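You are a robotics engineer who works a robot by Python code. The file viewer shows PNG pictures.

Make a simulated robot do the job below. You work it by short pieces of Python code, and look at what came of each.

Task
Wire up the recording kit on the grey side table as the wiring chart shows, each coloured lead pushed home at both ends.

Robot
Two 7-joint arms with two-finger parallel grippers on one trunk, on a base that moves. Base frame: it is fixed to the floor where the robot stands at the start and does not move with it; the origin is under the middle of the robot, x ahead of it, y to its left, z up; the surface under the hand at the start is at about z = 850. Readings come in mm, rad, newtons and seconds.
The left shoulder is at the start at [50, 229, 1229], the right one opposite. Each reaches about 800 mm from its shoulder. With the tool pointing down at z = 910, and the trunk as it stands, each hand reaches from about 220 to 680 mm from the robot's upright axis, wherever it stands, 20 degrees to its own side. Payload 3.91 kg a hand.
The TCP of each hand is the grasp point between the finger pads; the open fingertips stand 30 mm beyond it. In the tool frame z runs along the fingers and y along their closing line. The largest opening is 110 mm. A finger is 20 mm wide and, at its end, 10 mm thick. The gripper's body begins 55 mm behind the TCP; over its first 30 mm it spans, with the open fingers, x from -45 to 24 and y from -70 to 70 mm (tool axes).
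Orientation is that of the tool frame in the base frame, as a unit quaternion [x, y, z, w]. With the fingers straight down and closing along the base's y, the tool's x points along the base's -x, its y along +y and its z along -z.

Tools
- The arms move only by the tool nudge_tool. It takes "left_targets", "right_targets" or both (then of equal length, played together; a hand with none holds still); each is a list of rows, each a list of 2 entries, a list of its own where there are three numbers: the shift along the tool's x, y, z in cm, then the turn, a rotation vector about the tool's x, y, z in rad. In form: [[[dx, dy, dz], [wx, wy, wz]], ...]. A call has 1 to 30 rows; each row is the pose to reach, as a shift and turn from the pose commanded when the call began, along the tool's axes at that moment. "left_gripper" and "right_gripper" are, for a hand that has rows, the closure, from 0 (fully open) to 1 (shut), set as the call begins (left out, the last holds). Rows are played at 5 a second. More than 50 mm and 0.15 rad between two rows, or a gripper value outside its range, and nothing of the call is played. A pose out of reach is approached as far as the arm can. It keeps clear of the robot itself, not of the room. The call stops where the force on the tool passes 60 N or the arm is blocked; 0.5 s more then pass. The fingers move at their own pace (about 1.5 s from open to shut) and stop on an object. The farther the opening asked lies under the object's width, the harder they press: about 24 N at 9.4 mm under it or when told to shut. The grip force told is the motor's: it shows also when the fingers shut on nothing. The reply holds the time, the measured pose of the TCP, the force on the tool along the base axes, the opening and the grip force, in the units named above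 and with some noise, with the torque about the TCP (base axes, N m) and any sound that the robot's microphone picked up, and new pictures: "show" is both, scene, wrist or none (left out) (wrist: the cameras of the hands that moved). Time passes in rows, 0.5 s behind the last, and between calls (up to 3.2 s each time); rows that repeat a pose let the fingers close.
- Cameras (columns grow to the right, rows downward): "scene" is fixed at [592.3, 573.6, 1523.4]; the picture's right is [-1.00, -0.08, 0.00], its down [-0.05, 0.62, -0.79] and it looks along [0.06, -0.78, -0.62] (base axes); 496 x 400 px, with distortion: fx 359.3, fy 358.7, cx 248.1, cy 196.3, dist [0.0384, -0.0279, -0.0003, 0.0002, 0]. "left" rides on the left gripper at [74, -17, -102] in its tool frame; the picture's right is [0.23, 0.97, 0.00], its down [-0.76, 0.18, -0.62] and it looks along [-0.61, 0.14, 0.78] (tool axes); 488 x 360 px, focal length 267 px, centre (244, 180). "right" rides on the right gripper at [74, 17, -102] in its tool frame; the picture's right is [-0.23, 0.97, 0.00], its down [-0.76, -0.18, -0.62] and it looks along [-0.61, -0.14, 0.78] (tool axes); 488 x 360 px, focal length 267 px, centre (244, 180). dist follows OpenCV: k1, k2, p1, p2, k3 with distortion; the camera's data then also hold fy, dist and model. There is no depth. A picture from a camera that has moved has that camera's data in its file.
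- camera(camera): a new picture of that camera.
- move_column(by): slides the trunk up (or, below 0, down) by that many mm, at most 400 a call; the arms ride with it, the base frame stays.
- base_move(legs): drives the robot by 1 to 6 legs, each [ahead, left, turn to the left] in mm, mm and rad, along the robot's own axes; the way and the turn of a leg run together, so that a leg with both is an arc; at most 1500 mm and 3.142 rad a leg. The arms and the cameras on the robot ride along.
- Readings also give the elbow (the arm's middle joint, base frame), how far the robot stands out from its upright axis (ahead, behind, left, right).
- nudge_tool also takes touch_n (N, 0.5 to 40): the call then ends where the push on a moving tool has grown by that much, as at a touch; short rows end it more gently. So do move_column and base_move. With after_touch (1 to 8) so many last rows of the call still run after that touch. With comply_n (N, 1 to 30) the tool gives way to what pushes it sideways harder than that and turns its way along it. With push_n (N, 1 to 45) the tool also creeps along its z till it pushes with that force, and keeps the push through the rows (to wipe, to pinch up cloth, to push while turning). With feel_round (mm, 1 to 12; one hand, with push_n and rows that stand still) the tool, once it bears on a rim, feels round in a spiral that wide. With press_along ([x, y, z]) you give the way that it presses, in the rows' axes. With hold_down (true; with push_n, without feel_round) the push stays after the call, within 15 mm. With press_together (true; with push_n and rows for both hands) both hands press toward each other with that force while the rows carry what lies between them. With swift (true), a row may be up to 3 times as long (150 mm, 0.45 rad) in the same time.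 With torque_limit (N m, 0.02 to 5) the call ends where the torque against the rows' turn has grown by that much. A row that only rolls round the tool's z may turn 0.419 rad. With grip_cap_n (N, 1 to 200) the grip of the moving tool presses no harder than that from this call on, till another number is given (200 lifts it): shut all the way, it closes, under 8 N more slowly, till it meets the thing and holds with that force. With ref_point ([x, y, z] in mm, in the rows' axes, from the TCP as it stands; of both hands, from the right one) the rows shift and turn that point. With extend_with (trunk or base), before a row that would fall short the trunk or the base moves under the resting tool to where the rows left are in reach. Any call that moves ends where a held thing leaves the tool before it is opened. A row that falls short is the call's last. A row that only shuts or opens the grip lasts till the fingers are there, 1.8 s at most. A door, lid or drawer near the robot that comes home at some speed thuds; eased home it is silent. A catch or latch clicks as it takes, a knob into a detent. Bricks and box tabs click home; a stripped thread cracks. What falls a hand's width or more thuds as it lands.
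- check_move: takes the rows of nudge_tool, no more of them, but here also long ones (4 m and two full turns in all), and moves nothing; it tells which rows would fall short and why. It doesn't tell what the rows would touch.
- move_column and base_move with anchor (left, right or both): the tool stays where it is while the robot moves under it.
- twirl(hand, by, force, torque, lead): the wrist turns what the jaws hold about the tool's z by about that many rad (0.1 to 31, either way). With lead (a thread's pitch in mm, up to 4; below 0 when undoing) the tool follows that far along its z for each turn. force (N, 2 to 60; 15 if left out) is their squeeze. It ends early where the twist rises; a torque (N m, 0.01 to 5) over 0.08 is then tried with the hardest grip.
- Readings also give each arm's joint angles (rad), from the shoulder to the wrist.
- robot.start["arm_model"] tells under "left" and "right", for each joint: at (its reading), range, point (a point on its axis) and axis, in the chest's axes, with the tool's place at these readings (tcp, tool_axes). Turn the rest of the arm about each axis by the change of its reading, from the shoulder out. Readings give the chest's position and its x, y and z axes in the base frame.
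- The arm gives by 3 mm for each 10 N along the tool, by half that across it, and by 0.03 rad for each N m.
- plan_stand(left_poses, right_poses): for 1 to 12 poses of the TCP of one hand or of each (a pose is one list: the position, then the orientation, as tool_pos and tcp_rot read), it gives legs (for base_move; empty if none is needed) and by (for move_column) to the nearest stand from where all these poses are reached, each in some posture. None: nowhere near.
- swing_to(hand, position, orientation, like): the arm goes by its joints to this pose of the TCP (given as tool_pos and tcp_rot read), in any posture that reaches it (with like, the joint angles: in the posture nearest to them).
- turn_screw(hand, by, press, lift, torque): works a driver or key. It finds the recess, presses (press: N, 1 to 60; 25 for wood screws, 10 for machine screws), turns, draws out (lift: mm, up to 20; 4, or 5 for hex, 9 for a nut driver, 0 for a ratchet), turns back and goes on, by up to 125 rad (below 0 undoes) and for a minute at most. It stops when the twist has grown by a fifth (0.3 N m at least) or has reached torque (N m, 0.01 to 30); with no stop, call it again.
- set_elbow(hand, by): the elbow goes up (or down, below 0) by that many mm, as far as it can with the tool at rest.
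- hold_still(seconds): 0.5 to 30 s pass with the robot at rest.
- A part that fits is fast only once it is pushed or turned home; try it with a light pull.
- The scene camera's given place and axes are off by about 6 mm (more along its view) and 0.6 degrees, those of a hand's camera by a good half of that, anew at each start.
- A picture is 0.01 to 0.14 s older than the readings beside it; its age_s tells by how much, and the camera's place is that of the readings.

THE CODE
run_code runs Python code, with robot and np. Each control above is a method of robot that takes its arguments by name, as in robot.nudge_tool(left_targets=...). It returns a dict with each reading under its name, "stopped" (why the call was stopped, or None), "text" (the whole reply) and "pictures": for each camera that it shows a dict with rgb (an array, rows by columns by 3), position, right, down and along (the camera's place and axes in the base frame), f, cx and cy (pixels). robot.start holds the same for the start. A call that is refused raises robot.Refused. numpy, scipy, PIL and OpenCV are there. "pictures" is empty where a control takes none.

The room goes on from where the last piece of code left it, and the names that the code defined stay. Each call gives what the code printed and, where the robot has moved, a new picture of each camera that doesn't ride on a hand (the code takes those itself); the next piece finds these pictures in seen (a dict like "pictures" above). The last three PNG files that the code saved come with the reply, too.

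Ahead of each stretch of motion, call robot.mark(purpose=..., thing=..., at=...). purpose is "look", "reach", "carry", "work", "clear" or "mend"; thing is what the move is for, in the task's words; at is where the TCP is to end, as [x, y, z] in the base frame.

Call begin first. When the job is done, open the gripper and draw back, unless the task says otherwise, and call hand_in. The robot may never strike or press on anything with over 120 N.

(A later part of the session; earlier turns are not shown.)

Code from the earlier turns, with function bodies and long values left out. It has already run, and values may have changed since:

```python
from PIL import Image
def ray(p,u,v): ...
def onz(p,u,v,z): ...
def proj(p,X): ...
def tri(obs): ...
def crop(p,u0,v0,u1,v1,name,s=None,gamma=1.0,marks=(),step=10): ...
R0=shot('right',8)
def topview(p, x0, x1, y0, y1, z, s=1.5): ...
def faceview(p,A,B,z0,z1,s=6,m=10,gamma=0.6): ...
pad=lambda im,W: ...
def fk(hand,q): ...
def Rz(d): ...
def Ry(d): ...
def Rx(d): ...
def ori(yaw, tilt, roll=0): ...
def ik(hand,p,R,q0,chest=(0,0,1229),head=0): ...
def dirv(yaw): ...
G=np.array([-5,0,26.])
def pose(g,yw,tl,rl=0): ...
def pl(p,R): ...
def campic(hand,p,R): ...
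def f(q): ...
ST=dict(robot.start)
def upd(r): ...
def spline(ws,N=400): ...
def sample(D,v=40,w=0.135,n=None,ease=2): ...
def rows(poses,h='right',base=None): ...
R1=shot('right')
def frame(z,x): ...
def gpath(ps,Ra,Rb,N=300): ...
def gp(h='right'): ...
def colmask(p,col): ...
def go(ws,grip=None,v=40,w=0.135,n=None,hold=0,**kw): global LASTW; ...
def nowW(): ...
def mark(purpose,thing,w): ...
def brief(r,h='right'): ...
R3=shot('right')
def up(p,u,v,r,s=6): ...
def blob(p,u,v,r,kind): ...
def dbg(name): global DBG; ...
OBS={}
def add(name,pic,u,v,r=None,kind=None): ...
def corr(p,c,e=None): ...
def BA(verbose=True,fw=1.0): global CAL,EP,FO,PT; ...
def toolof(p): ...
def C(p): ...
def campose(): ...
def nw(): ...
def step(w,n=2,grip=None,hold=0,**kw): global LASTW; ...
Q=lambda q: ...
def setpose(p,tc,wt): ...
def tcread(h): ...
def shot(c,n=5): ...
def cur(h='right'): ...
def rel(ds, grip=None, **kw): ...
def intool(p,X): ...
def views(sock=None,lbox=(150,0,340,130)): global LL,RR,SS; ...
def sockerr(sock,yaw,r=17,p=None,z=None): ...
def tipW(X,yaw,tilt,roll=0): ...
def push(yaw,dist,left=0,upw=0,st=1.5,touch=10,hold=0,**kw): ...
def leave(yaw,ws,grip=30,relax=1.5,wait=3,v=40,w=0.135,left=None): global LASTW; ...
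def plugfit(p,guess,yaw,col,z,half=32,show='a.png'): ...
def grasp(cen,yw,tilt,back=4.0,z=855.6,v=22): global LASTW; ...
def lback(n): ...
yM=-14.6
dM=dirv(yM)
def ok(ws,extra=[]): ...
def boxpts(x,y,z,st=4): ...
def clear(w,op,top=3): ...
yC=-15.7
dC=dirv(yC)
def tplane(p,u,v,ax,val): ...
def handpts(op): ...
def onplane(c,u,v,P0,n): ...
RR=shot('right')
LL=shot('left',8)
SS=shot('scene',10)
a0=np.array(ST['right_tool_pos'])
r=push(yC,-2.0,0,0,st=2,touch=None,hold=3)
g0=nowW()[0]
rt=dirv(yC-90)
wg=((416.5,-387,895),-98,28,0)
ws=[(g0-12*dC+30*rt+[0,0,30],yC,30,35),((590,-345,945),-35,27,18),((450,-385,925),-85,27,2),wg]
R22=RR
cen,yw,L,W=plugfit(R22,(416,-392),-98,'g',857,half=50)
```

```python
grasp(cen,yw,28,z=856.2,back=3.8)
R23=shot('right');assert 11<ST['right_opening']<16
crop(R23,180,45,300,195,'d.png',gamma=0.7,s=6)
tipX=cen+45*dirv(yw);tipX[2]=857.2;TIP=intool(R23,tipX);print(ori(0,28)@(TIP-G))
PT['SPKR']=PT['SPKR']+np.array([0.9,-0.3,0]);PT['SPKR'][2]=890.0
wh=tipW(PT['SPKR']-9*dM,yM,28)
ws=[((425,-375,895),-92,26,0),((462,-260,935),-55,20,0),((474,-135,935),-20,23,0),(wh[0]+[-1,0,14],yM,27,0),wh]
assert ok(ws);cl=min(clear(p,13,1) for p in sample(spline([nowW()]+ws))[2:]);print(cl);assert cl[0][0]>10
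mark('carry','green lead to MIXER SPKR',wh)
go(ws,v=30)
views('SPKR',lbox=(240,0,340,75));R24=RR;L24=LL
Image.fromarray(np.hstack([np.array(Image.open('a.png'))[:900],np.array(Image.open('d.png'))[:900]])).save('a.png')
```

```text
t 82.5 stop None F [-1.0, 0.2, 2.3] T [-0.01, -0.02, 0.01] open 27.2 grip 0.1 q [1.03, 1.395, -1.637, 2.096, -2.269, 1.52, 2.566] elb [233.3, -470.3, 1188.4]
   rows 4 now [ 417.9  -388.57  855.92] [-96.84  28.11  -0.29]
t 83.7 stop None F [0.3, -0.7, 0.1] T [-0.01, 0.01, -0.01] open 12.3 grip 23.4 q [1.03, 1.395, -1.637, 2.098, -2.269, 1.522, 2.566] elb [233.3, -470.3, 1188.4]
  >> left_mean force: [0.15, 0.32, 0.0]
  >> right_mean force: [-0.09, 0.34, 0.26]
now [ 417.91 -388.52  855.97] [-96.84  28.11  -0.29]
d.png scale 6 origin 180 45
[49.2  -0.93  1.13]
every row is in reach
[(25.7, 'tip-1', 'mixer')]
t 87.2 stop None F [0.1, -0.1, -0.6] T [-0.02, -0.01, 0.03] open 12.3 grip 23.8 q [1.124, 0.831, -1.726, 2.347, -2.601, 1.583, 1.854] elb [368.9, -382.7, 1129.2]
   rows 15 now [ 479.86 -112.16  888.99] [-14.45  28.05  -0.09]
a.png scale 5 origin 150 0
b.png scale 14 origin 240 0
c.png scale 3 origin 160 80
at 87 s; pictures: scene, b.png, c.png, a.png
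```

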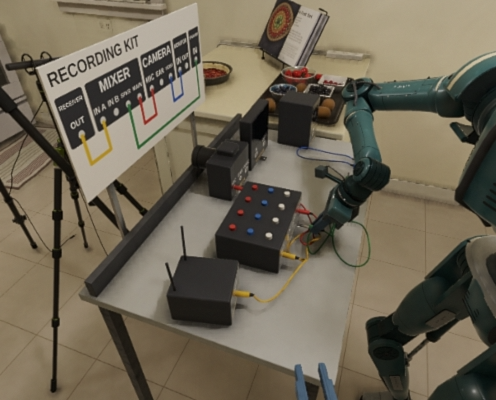

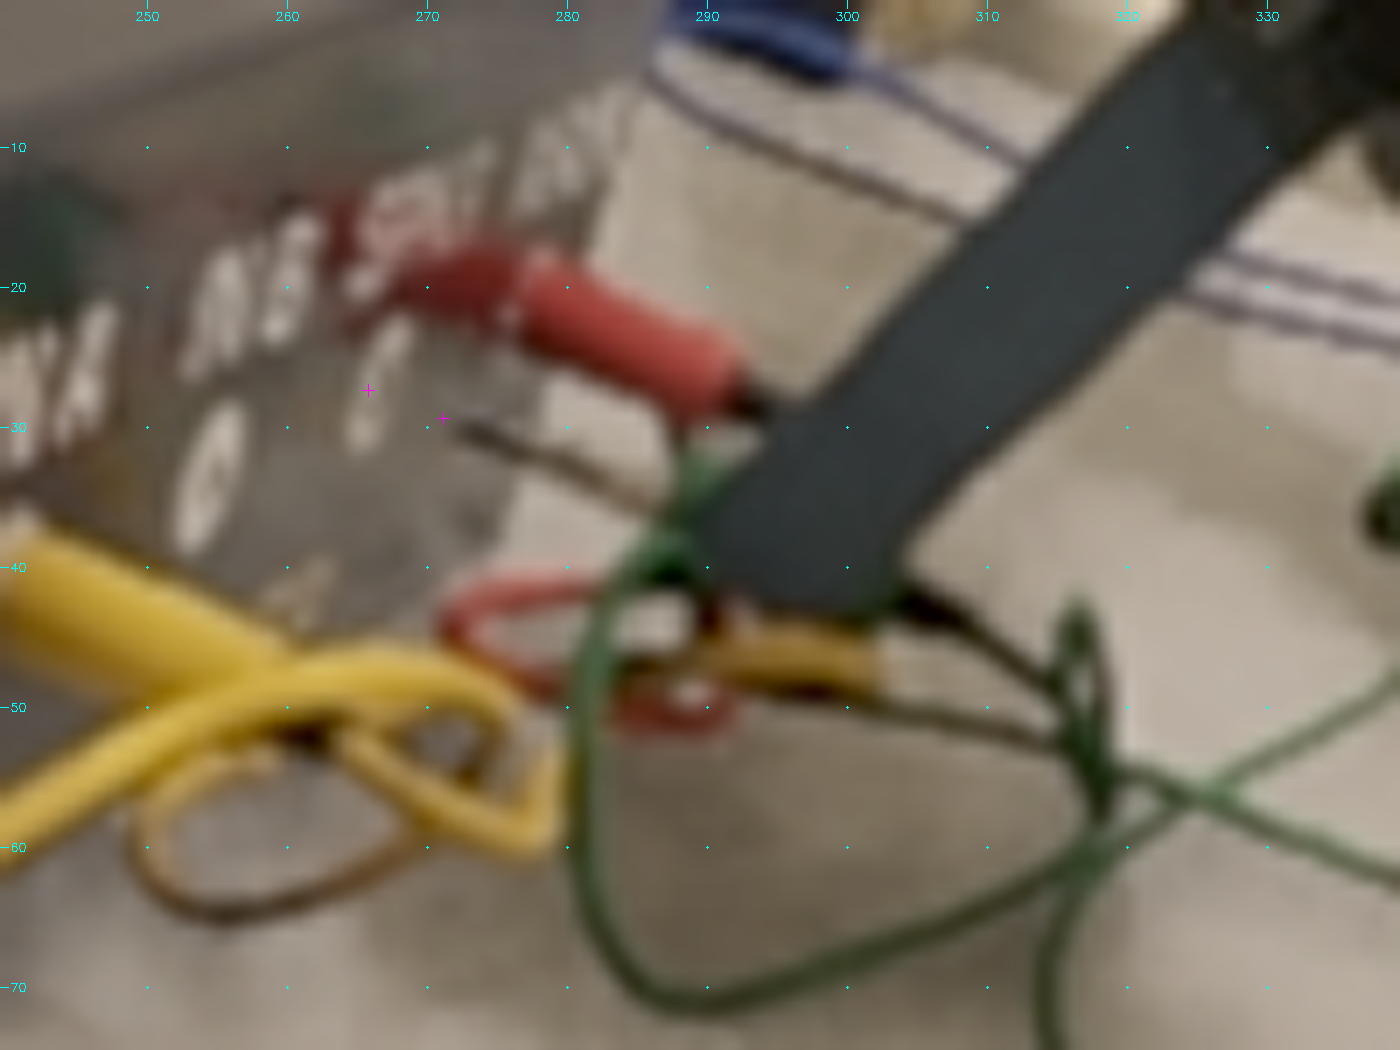

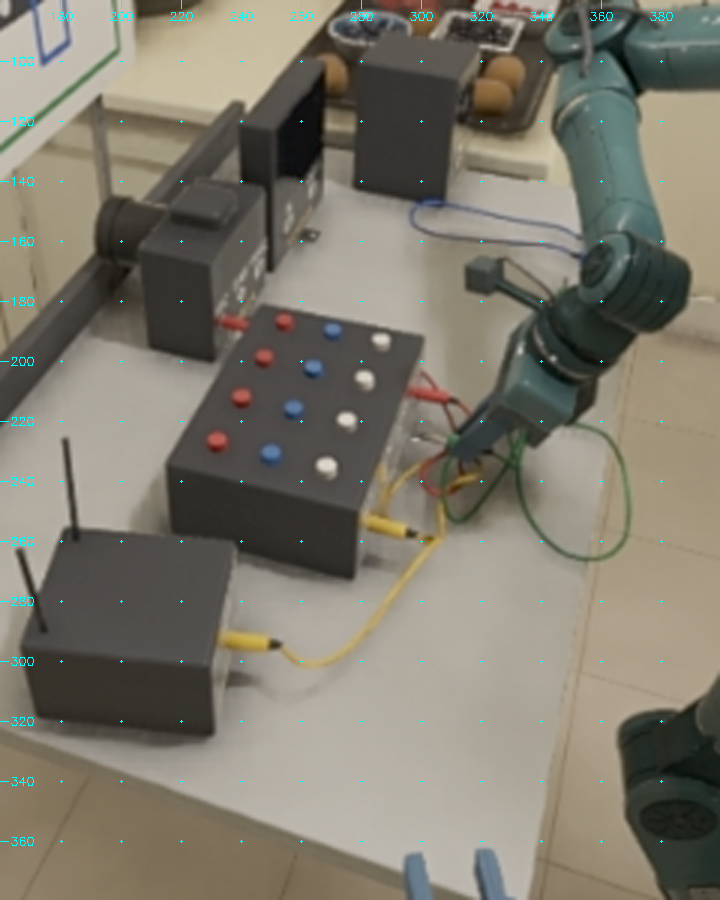

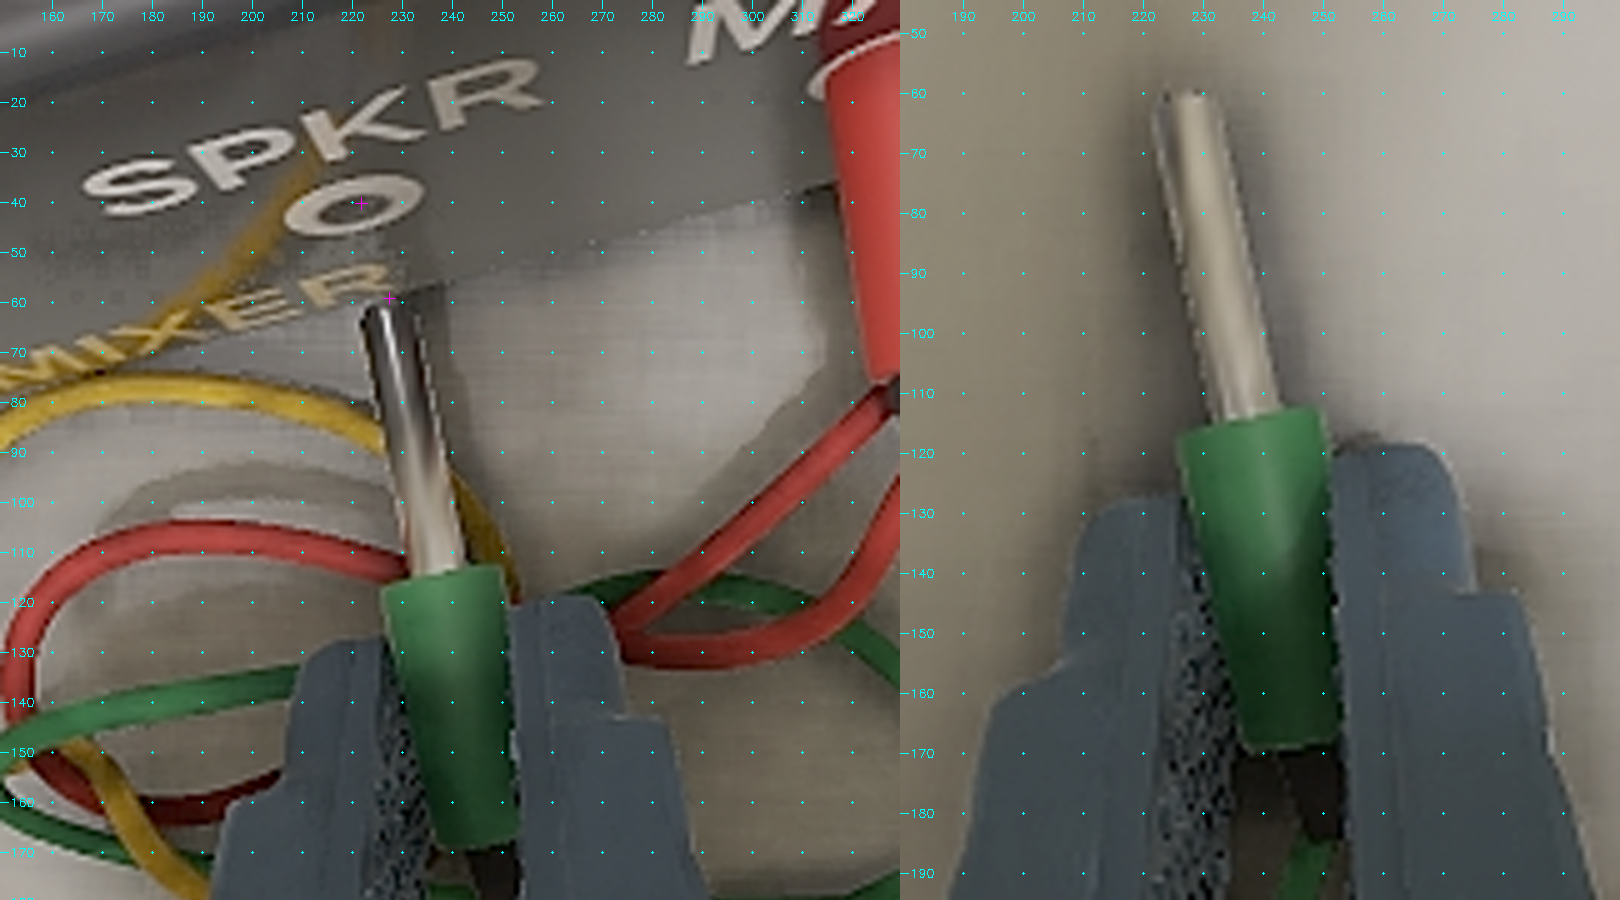

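```python
TIP=intool(R23,onz(C(R23),227.1,60.3,857.0))
X,e=sockerr('SPKR',yM,r=18);assert np.linalg.norm(X-PT['SPKR'])<3
mark('work','green lead into MIXER SPKR',tipW(X+30*dM,yM,28))
r=push(yM,e[0]+9,e[1],0.4,st=2.5,touch=6)
if r['stopped'] is None:
    r=push(yM,28,0,-0.3,st=3.5,touch=24,hold=3)
RR=shot('right');crop(RR,170,50,310,170,'a.png',gamma=.7,s=7)
```

```text
socket px [220.03  40.6 ] at [ 537.55 -126.05  890.  ] ahead,left,up [10.54  1.62  0.03]
t 89.1 stop None F [-2.5, -1.9, -0.4] T [-0.03, -0.01, -0.09] open 12.3 grip 23.8 q [1.141, 0.833, -1.702, 2.292, -2.564, 1.548, 1.81] elb [371.3, -384.0, 1131.3]
now [ 498.2  -115.43  889.85] [-14.79  27.92  -0.13]
   moved [18.62  1.13  1.6 ] F(ahead,left,up) [-1.94 -2.47 -0.4 ]
t 91.5 stop None F [-15.3, 0.4, 1.9] T [0.02, 0.29, -0.08] open 12.3 grip 23.6 q [1.175, 0.843, -1.698, 2.224, -2.508, 1.482, 1.749] elb [375.4, -386.3, 1140.7]
  >> left_mean force: [0.04, 0.09, 0.16]
  >> right_mean force: [-14.03, 0.63, 1.86]
  >> heard: snap
now [ 518.27 -120.52  888.36] [-14.45  26.97  -0.19]
   moved [20.85  0.47 -2.2 ] F(ahead,left,up) [-13.74  -2.93   1.86]
a.png scale 7 origin 170 50
at 92 s; pictures: scene, a.png
```

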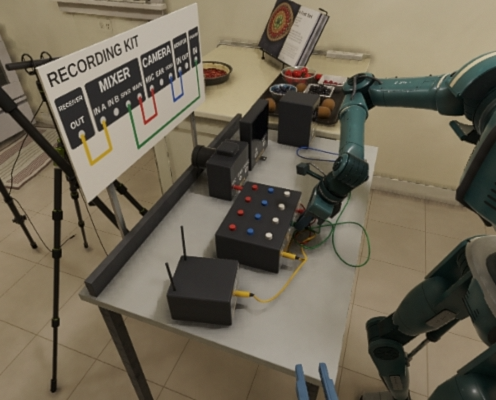

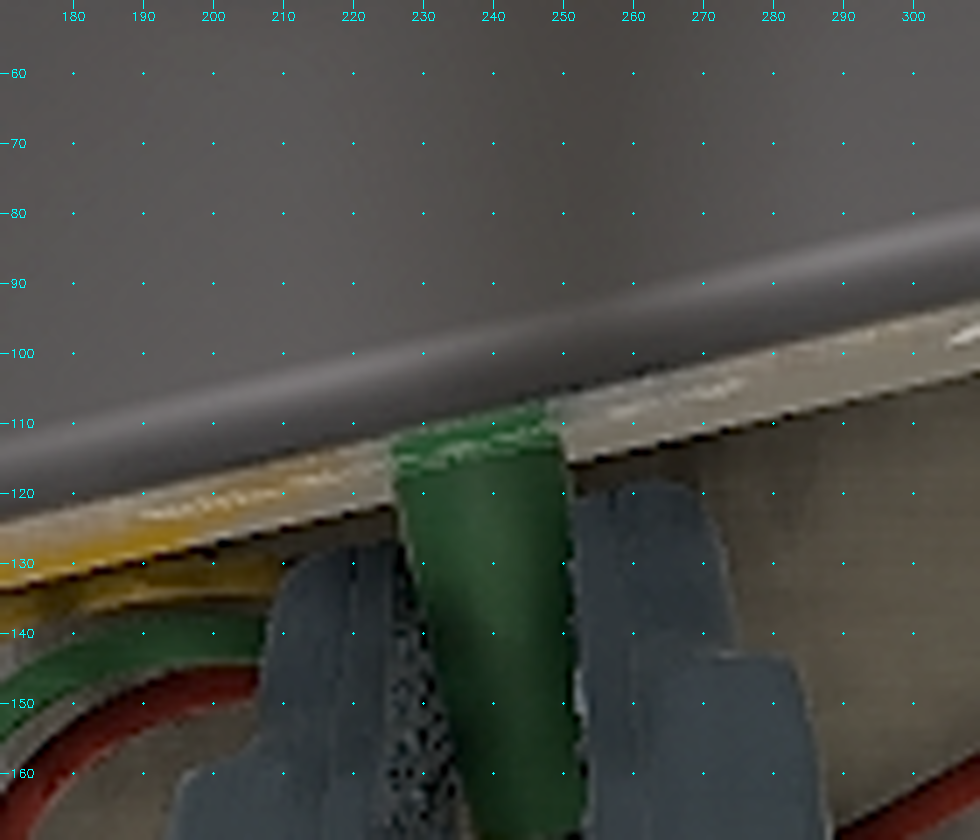

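```python
r=push(yM,-8.6,-0.4,0.7,st=4.5,touch=None,hold=3)
eC=dirv(yC-90);PT['VID']=onz(C(R3),*OBS[('VID','R3')],889.8)
a=faceview(C(R3),(PT['VID']-20*eC)[:2],(PT['VID']+20*eC)[:2],870,910,14,m=5,gamma=.5)
PT['MON']=onz(C(R1),*OBS[('MON','R1')],889.5);PT['SP']=onz(C(R1),*OBS[('SP','R1')],889.5);print(PT['VID'],PT['MON'],PT['SP'])
b=faceview(C(R3),(PT['MON']-20*eC)[:2],(PT['MON']+20*eC)[:2],870,910,14,m=5,gamma=.5)
Image.fromarray(np.hstack([a,b])).save('a.png')
crop(R22,280,0,488,150,'b.png',gamma=.7)
crop(R0,140,60,200,115,'c.png',gamma=.7,s=16)
```

```text
t 92.6 stop None F [0.7, -1.7, -2.4] T [-0.01, 0.13, 0.0] open 12.3 grip 24.2 q [1.169, 0.84, -1.7, 2.234, -2.534, 1.494, 1.765] elb [372.0, -388.3, 1140.6]
  >> left_mean force: [0.11, -0.1, 0.21]
  >> right_mean force: [-0.6, -1.1, -3.02]
now [ 518.66 -120.49  888.55] [-14.66  27.89  -0.16]
   moved [-0.32  0.02  0.  ] F(ahead,left,up) [-0.3  -1.22 -3.02]
[ 682.56 -370.41  889.8 ] [ 659.26 -461.86  889.5 ] [ 463.09 -617.12  889.5 ]
b.png scale 6 origin 280 0
c.png scale 16 origin 140 60
at 93 s; pictures: scene, a.png, b.png, c.png
```

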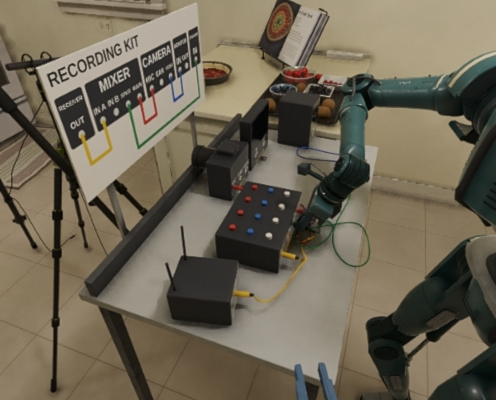

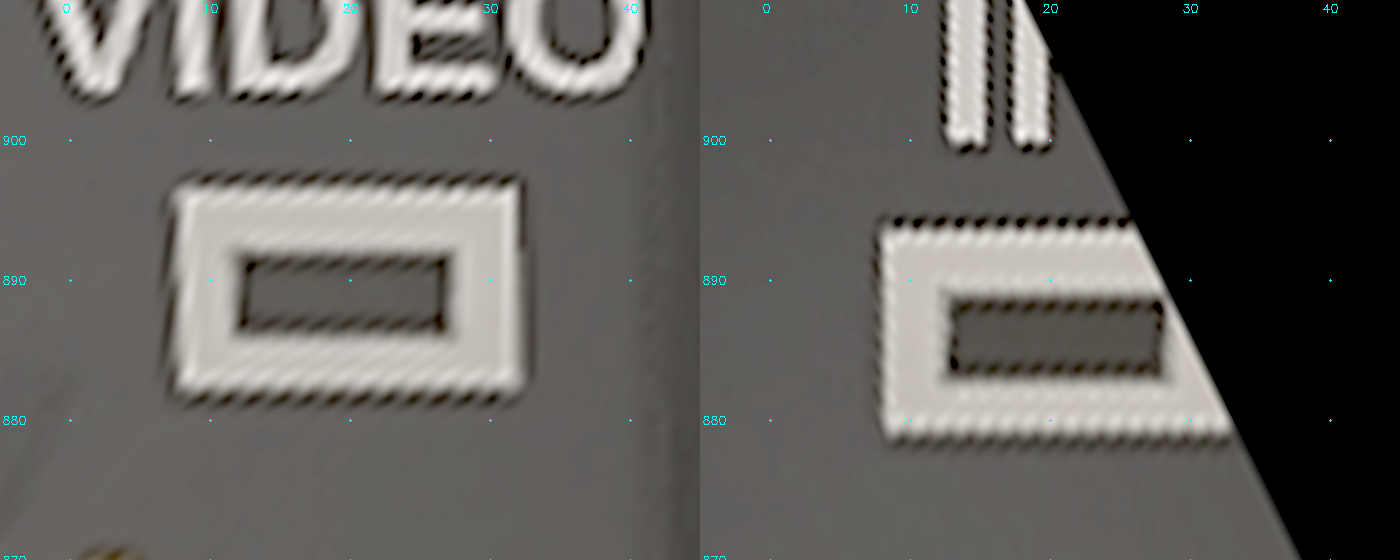

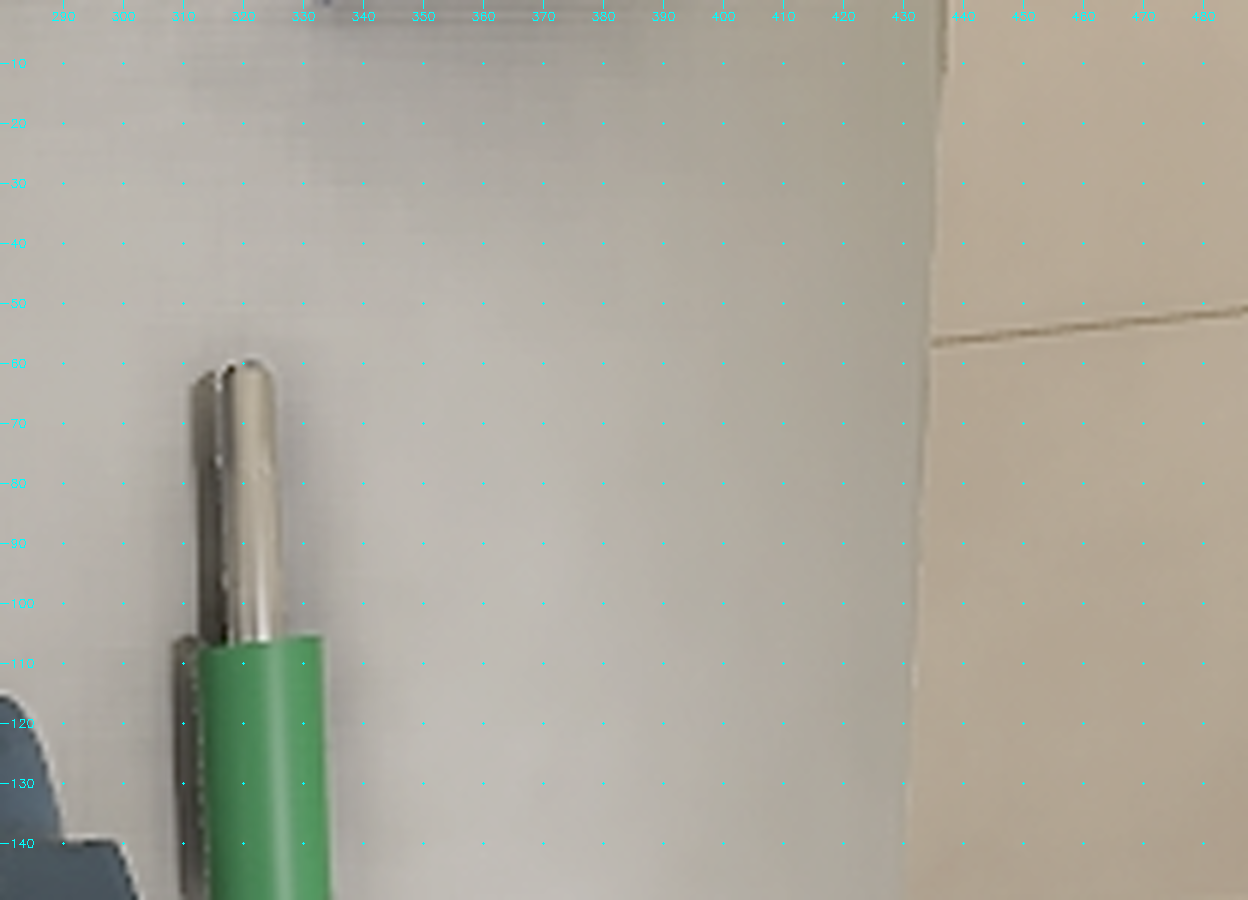

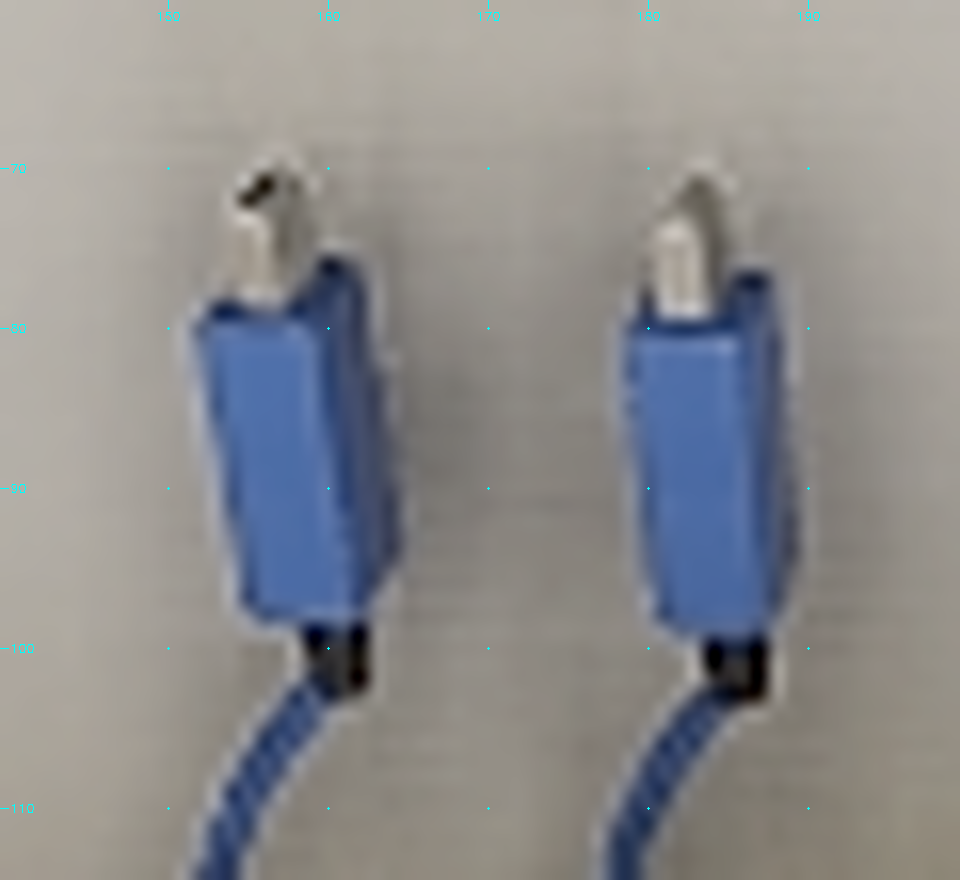

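```python
a0=np.array(ST['right_tool_pos'])
r=push(yM,-1.5,0,-0.4,st=2,touch=None,hold=3)
b1=onz(C(R0),*OBS[('b1','R0')],860.2);b2=onz(C(R0),*OBS[('b2','R0')],860.2)
f1,r1_=onz(C(R0),182,80.5,870.2),onz(C(R0),184,99,870.2);yb=np.degrees(np.arctan2(*(f1-r1_)[1::-1]));print(b1,b2,yb,np.linalg.norm(f1-r1_))
TB=33
side=dirv(yb-90)
g0=nowW()[0]
wb=(b1-2*dirv(yb)+11*side+[0,0,42],yb,TB,0)
ws=[(g0-10*dM+[0,0,50],yM+5,23,0),((450,-330,975),55,12,0),((345,-445,935),140,25,0),wb]
later=[(b1+[0,0,-4],yb,TB,0),((370,-450,910),130,25,0),((480,-440,925),55,20,0),((590,-445,900),-10,TB,0),(PT['MON']-19*dC,yC,TB,0)]
print(len(sample(spline([nowW()]+ws))))
print(robot.check_move(right_targets=rows([pose(*w) for w in ws+later]))['text'])
for w in later+[(PT['VID']-19*dC,yC,TB,0),(PT['SP']-19*dirv(-15),-15,TB,0)]: print(clear(w,30,4))
q=np.array(ST['right_joint angles']);ch=np.array(ST['chest position'])
for w in ws+later:
    q,e,mg,pts=ik('right',*pose(*w),q,ch);print(q,round(e,1),round(mg,2),pts[3].round())
```

```text
t 93.5 stop None F [3.2, -2.8, -1.2] T [-0.04, -0.01, -0.04] open 12.3 grip 24.0 q [1.166, 0.841, -1.7, 2.238, -2.545, 1.496, 1.77] elb [375.7, -387.3, 1137.8]
  >> left_mean force: [-0.03, -0.06, 0.37]
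  >> right_mean force: [2.65, -2.17, -2.09]
now [ 518.56 -121.61  888.77] [-14.69  28.32  -0.15]
   moved [-0.22  0.05  0.1 ] F(ahead,left,up) [ 3.11 -1.43 -2.09]
[ 320.36 -460.39  860.2 ] [ 310.01 -498.99  860.2 ] 165.09356890289405 28.62877087223298
27
every row is in reach
[(0.1, 'tip-1', 'table'), (0.1, 'tip1', 'table'), (22.8, 'fin-1', 'table'), (22.8, 'fin1', 'table')]
[(54.3, 'tip-1', 'table'), (54.3, 'tip1', 'table'), (72.5, 'wrist', 'speaker'), (73.4, 'box', 'speaker')]
[(63.4, 'box', 'speaker'), (65.1, 'body', 'speaker'), (66.1, 'wrist', 'speaker'), (69.5, 'tip-1', 'table')]
[(43.9, 'tip-1', 'table'), (43.9, 'tip1', 'table'), (50.1, 'cam', 'monitor'), (50.2, 'tip1', 'monitor')]
[(0.5, 'tip1', 'monitor'), (0.6, 'tip-1', 'monitor'), (12.1, 'cam', 'monitor'), (13.5, 'fin1', 'monitor')]
[(5.9, 'tip-1', 'camera'), (5.9, 'tip1', 'camera'), (18.9, 'fin-1', 'camera'), (18.9, 'fin1', 'camera')]
[(0.7, 'tip-1', 'speaker'), (0.7, 'tip1', 'speaker'), (13.7, 'fin-1', 'speaker'), (13.7, 'fin1', 'speaker')]
[ 1.4   0.88 -1.75  2.31 -2.26  1.46  1.68] 0.0 0.2 [ 379. -398. 1190.]
[ 1.01  1.7  -1.2   2.16 -1.52  1.19 -0.51] 0.0 0.35 [ 157. -480. 1247.]
[ 0.6   1.8  -1.1   1.76 -1.19  1.41 -2.55] 0.0 0.45 [ 149. -476. 1277.]
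[ 0.16  1.67 -0.73  1.71 -1.35  1.54 -2.86] 0.0 0.14 [ 183. -480. 1250.]
[ 0.18  1.57 -0.81  1.61 -1.43  1.5  -2.9 ] 0.0 0.11 [ 187. -480. 1217.]
[ 0.29  1.73 -0.86  1.63 -1.11  1.33 -2.47] 0.0 0.53 [ 173. -479. 1267.]
[ 0.28  1.74 -0.76  1.69 -1.09  0.91 -1.15] 0.0 0.82 [ 175. -478. 1269.]
[ 0.36  1.46 -0.74  1.74 -2.1   0.72  0.64] 0.0 0.77 [ 202. -477. 1190.]
[ 0.73  1.29 -1.02  1.52 -2.13  0.8   0.66] 0.0 0.74 [ 246. -464. 1160.]
at 94 s; pictures: scene
```

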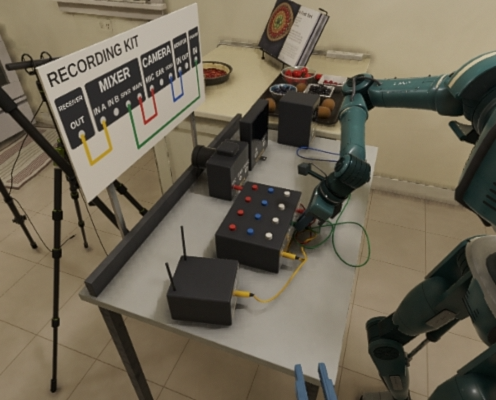

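```python
cl=min(clear(p,40,1) for p in sample(spline([nowW()]+ws))[2:]);print(cl);assert cl[0][0]>8
mark('reach','blue lead, first plug',wb)
leave(yM,ws,grip=40,relax=1.2)
views(lbox=(200,0,380,140));R25=RR
crop(RR,120,30,340,220,'a.png',gamma=.7)
cen,yw,L,W=plugfit(R25,b1,yb,'b',865,half=40,show='b.png')
```

```text
[(19.6, 'tip1', 'mixer')]
t 99.8 stop None F [-0.8, -0.9, 0.3] T [-0.05, 0.02, 0.02] open 40.5 grip 0.0 q [1.26, 1.639, -1.74, 1.7, -1.429, 1.642, -2.852] elb [165.9, -477.0, 1221.8]
30 now [ 323.57 -450.24  902.73] [165.15  33.28  -0.41]
a.png scale 5 origin 150 0
b.png scale 7 origin 200 0
c.png scale 3 origin 160 80
a.png scale 5 origin 120 30
plug [ 318.34 -459.86  865.  ] yaw 165.3 L,W 31.389296522274662 13.304046586219942
at 100 s; pictures: scene, c.png, a.png, b.png
```

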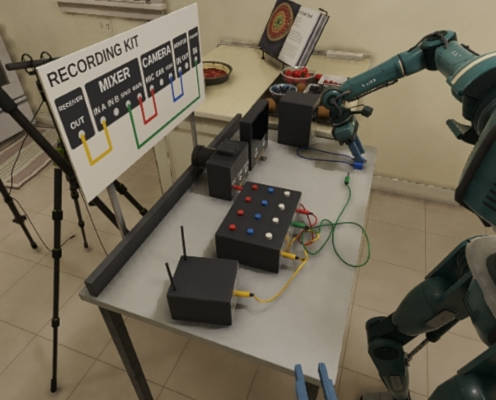

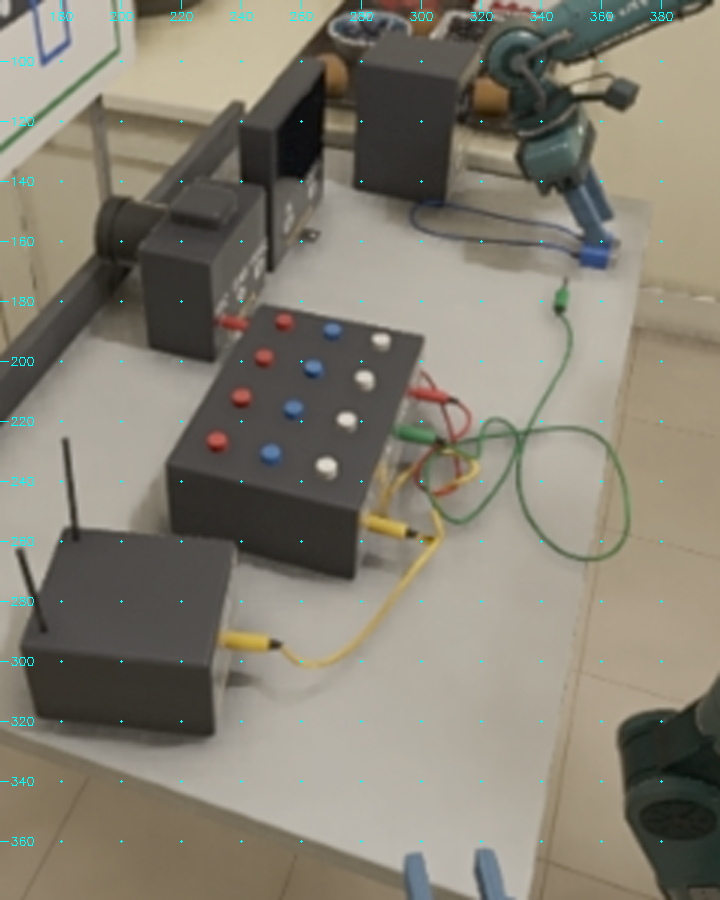

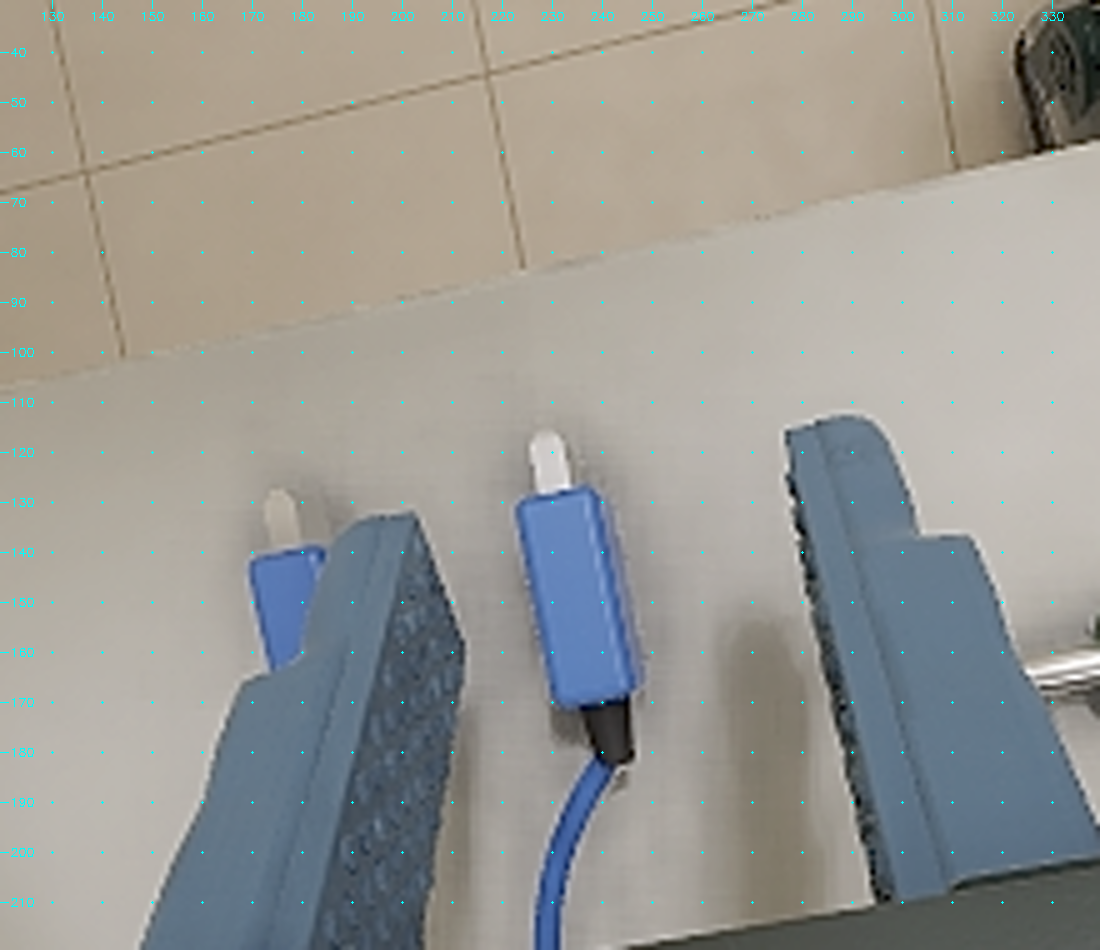

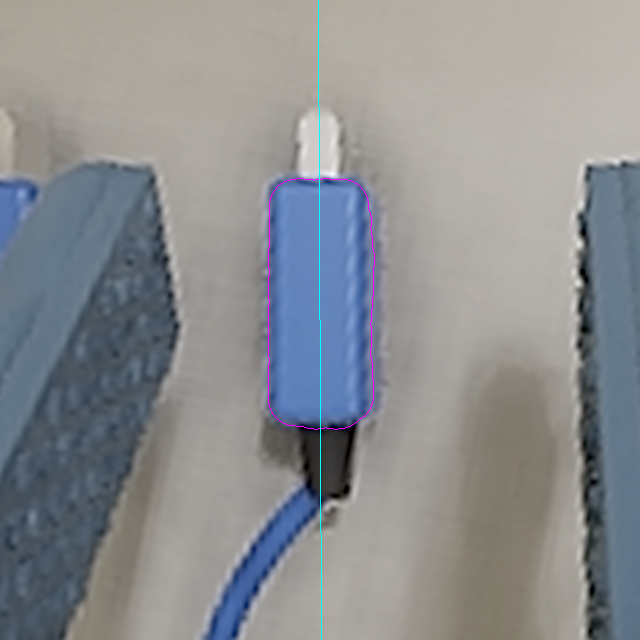

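```python
tf=tri([(C(R0),182,80.5),(C(R25),230.5,128.5)]);tr=tri([(C(R0),183.6,99),(C(R25),237.7,170),(C(R1),110.5,24.5)]);print(tf,tr)
ct=(onz(C(R25),230.5,128.5,870.5)+onz(C(R25),237.7,170,870.5))/2;print(ct)
assert 867<tr[0][2]<875
def tipover(ct,yb,sg=1):
    side=dirv(yb-90)*sg;c0=ct-2*dirv(yb);c0[2]=871
    P_=sample(spline([nowW(),(c0+11.5*side,yb,TB,0)]),v=18)+[pose(c0+s*side+[0,0,z],yb,TB,0) for s,z in [(15,0),(18,1.6),(21.5,2.8),(25.5,3.2),(29,3.2)]]
    robot.mark(purpose='work',thing='blue lead, plug tipped flat',at=[float(x) for x in P_[-1][0]])
    r=upd(robot.nudge_tool(right_targets=rows(P_)));brief(r);nw()
tipover(ct,yb)
views(lbox=(320,0,380,60));R26=RR
crop(RR,120,30,340,220,'a.png',gamma=.7)
```

```text
(array([ 304.52, -455.45,  871.25]), array([0.13, 0.13])) (array([ 333.83, -464.57,  864.88]), array([0.67, 1.46, 1.48]))
[ 318.38 -459.74  870.5 ]
Traceback (most recent call last):
  File "code55", line 4, in <module>
    assert 867<tr[0][2]<875
           ^^^^^^^^^^^^^^^^
AssertionError
at 100 s; pictures: none, as the robot has not moved
```

```python
def tipover(ct,yb,sg=1):
    side=dirv(yb-90)*sg;c0=ct-2*dirv(yb);c0[2]=871
    P_=sample(spline([nowW(),(c0+11.5*side,yb,TB,0)]),v=18)+[pose(c0+s*side+[0,0,z],yb,TB,0) for s,z in [(15,0),(18,1.6),(21.5,2.8),(25.5,3.2),(29,3.2)]]
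    robot.mark(purpose='work',thing='blue lead, plug tipped flat',at=[float(x) for x in P_[-1][0]])
    r=upd(robot.nudge_tool(right_targets=rows(P_)));brief(r);nw()
tipover(ct,yb)
views(lbox=(320,0,380,60));R26=RR
crop(RR,120,30,340,220,'a.png',gamma=.7)
```

```text
t 101.9 stop None F [-0.6, 0.1, -0.4] T [0.03, -0.01, -0.01] open 40.5 grip 0.0 q [1.204, 1.578, -1.768, 1.707, -1.435, 1.548, -2.793] elb [181.8, -477.8, 1218.4]
now [ 328.99 -431.54  873.37] [165.08  32.97   0.06]
a.png scale 5 origin 150 0
b.png scale 18 origin 320 0
c.png scale 3 origin 160 80
a.png scale 5 origin 120 30
at 102 s; pictures: scene, b.png, c.png, a.png
```

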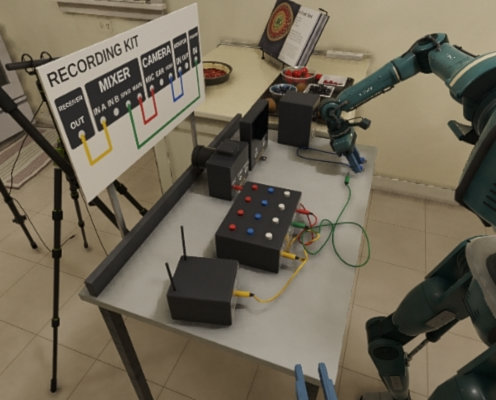

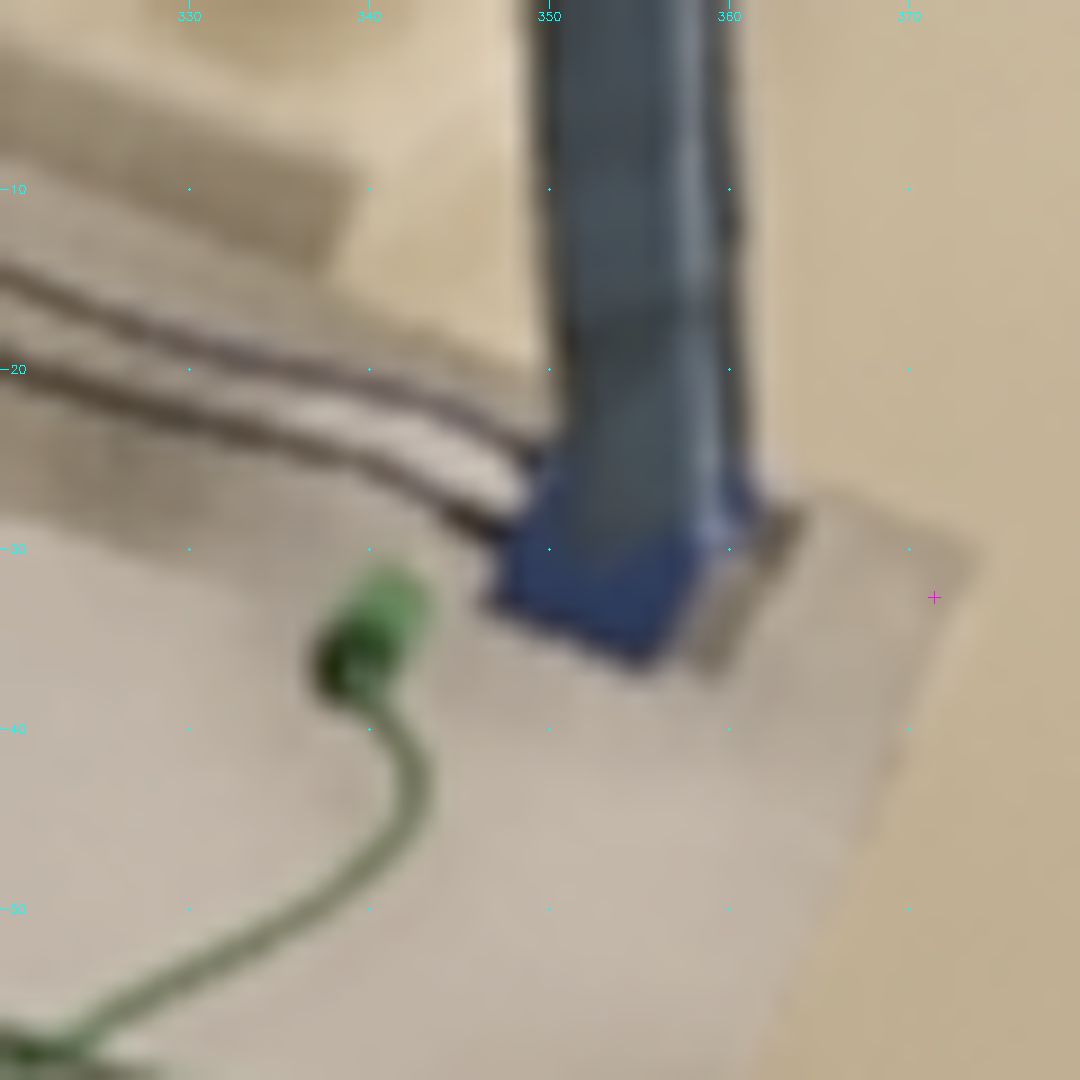

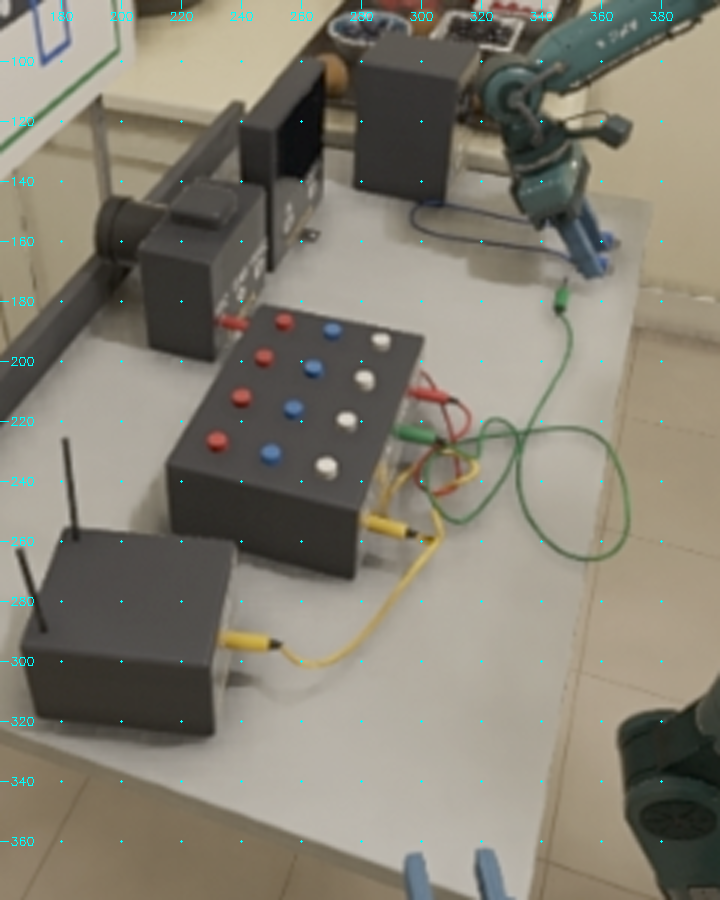

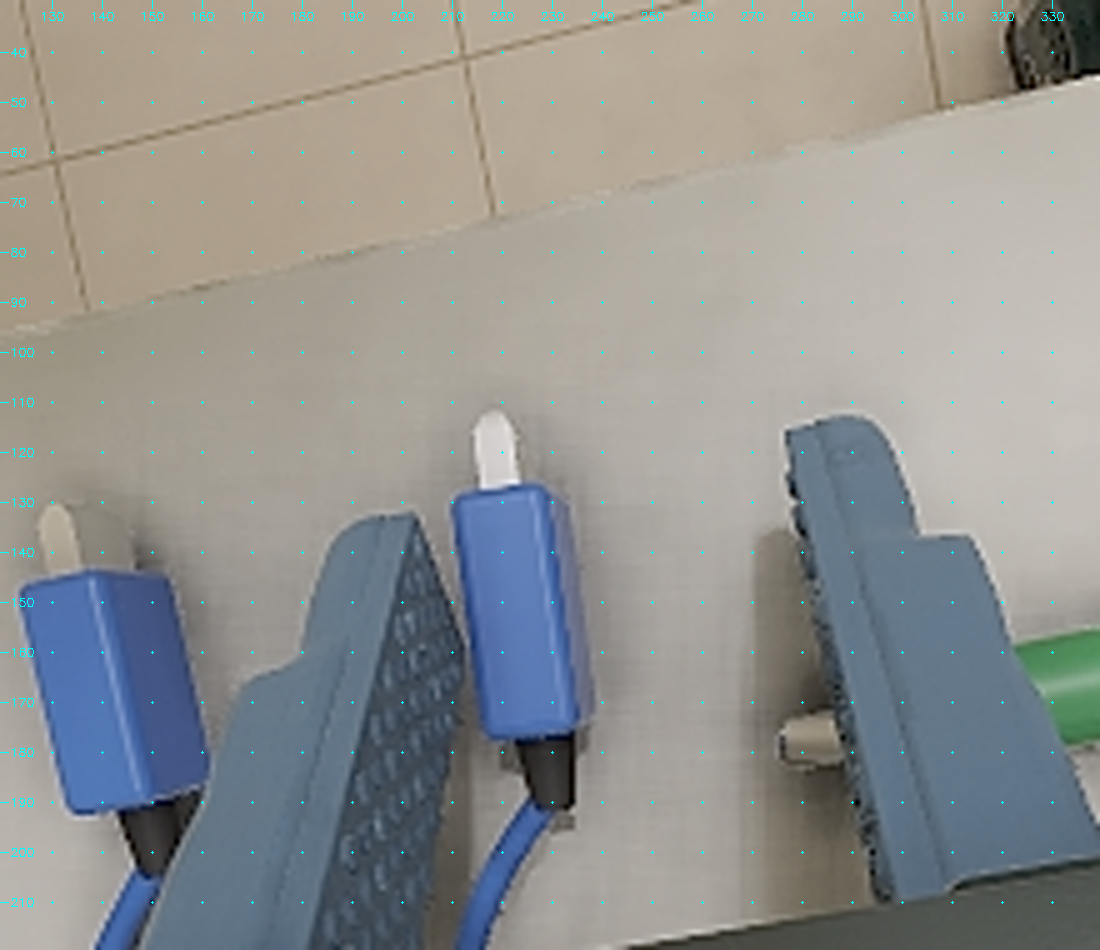

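```python
f_,r_=onz(C(R26),219.3,127.5,871),onz(C(R26),224.8,176.5,871);ct=(f_+r_)/2;yb1=np.degrees(np.arctan2(*(f_-r_)[1::-1]));print(ct,yb1,np.linalg.norm(f_-r_))
TT=np.array([0,0,30.2])
def ptW(X,t,yaw,tilt,roll): return (np.array(X,float)-ori(yaw,tilt,roll)@(np.array(t)-G),yaw,tilt,roll)
wg=ptW([ct[0],ct[1],863.6],TT,yb1,0,0)
YL=-10;TL=np.array([548,-318,864.2])
wl=ptW(TL,TT,YL,0,55)
ws=[ptW([350,-445,900],TT,150,0,0),ptW([450,-400,920],TT,75,0,10),ptW([535,-328,895],TT,5,0,42),ptW(TL+[0,0,12],TT,YL,0,54),wl]
print(robot.check_move(right_targets=rows([pose(*w) for w in [wg]+ws]))['text'])
P_=sample(spline([wg]+ws),v=30);print(len(P_))
for p in P_[4::3]+[P_[-1]]: print(clear(p,11,7)[::2])
q=np.array(ST['right_joint angles'])
for w in [wg]+ws:
    q,e,mg,pts=ik('right',*pose(*w),q,ch);print(q,round(e,1),round(mg,2),pts[3].round(),pts[5].round())
print([c for c in clear(wl,16,60) if c[2]!='table'][:4])
```

```text
[ 324.6  -444.47  871.  ] 159.91633488471194 28.921130068218872
every row is in reach
26
[(60.6, 'tip1', 'table'), (87.5, 'fin1', 'table'), (124.0, 'box', 'speaker'), (131.0, 'car-1', 'table')]
[(66.0, 'tip1', 'table'), (92.7, 'fin1', 'table'), (129.0, 'box', 'speaker'), (137.4, 'car-1', 'table')]
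[(67.6, 'tip1', 'table'), (93.7, 'fin1', 'table'), (133.2, 'box', 'speaker'), (135.3, 'car1', 'table')]
[(65.3, 'tip1', 'table'), (90.5, 'fin1', 'table'), (99.7, 'body', 'monitor'), (122.1, 'body', 'camera')]
[(57.3, 'tip1', 'table'), (65.5, 'tip-1', 'table'), (72.6, 'cam', 'camera'), (79.9, 'wrist', 'monitor')]
[(10.9, 'cam', 'monitor'), (45.5, 'tip1', 'table'), (57.3, 'tip-1', 'table'), (62.0, 'body', 'monitor')]
[(12.0, 'cam', 'monitor'), (40.9, 'cam', 'camera'), (46.5, 'fin1', 'table'), (55.5, 'wrist', 'monitor')]
[(1.0, 'tip1', 'table'), (13.0, 'fin1', 'table'), (18.8, 'tip-1', 'table'), (31.9, 'car1', 'table')]
[(1.0, 'tip1', 'table'), (13.0, 'fin1', 'table'), (18.8, 'tip-1', 'table'), (31.9, 'car1', 'table')]
[ 0.47  1.94 -1.33  2.07 -1.65  0.7  -2.57] 0.0 0.43 [ 133. -467. 1314.] [ 325. -444. 1084.]
[ 0.47  1.97 -1.18  2.07 -1.54  0.82 -2.44] 0.0 0.44 [ 131. -463. 1325.] [ 350. -445. 1120.]
[ 0.83  1.51 -1.09  1.81 -1.58  1.47 -1.02] 0.0 0.53 [ 204. -479. 1211.] [ 487. -410. 1137.]
[ 0.91  1.25 -1.24  1.28 -0.93  1.36 -0.29] 0.0 0.64 [ 266. -458. 1163.] [ 548. -475. 1059.]
[ 0.7   1.24 -1.15  1.22 -0.64  1.21 -0.34] 0.0 0.8 [ 253. -458. 1145.] [ 517. -493. 1006.]
[ 0.68  1.21 -1.14  1.17 -0.63  1.22 -0.38] 0.0 0.78 [ 257. -454. 1136.] [ 517. -496.  991.]
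[(25.4, 'cam', 'monitor'), (47.0, 'wrist', 'speaker'), (62.4, 'cam', 'camera'), (78.9, 'wrist', 'monitor')]
at 102 s; pictures: scene
```

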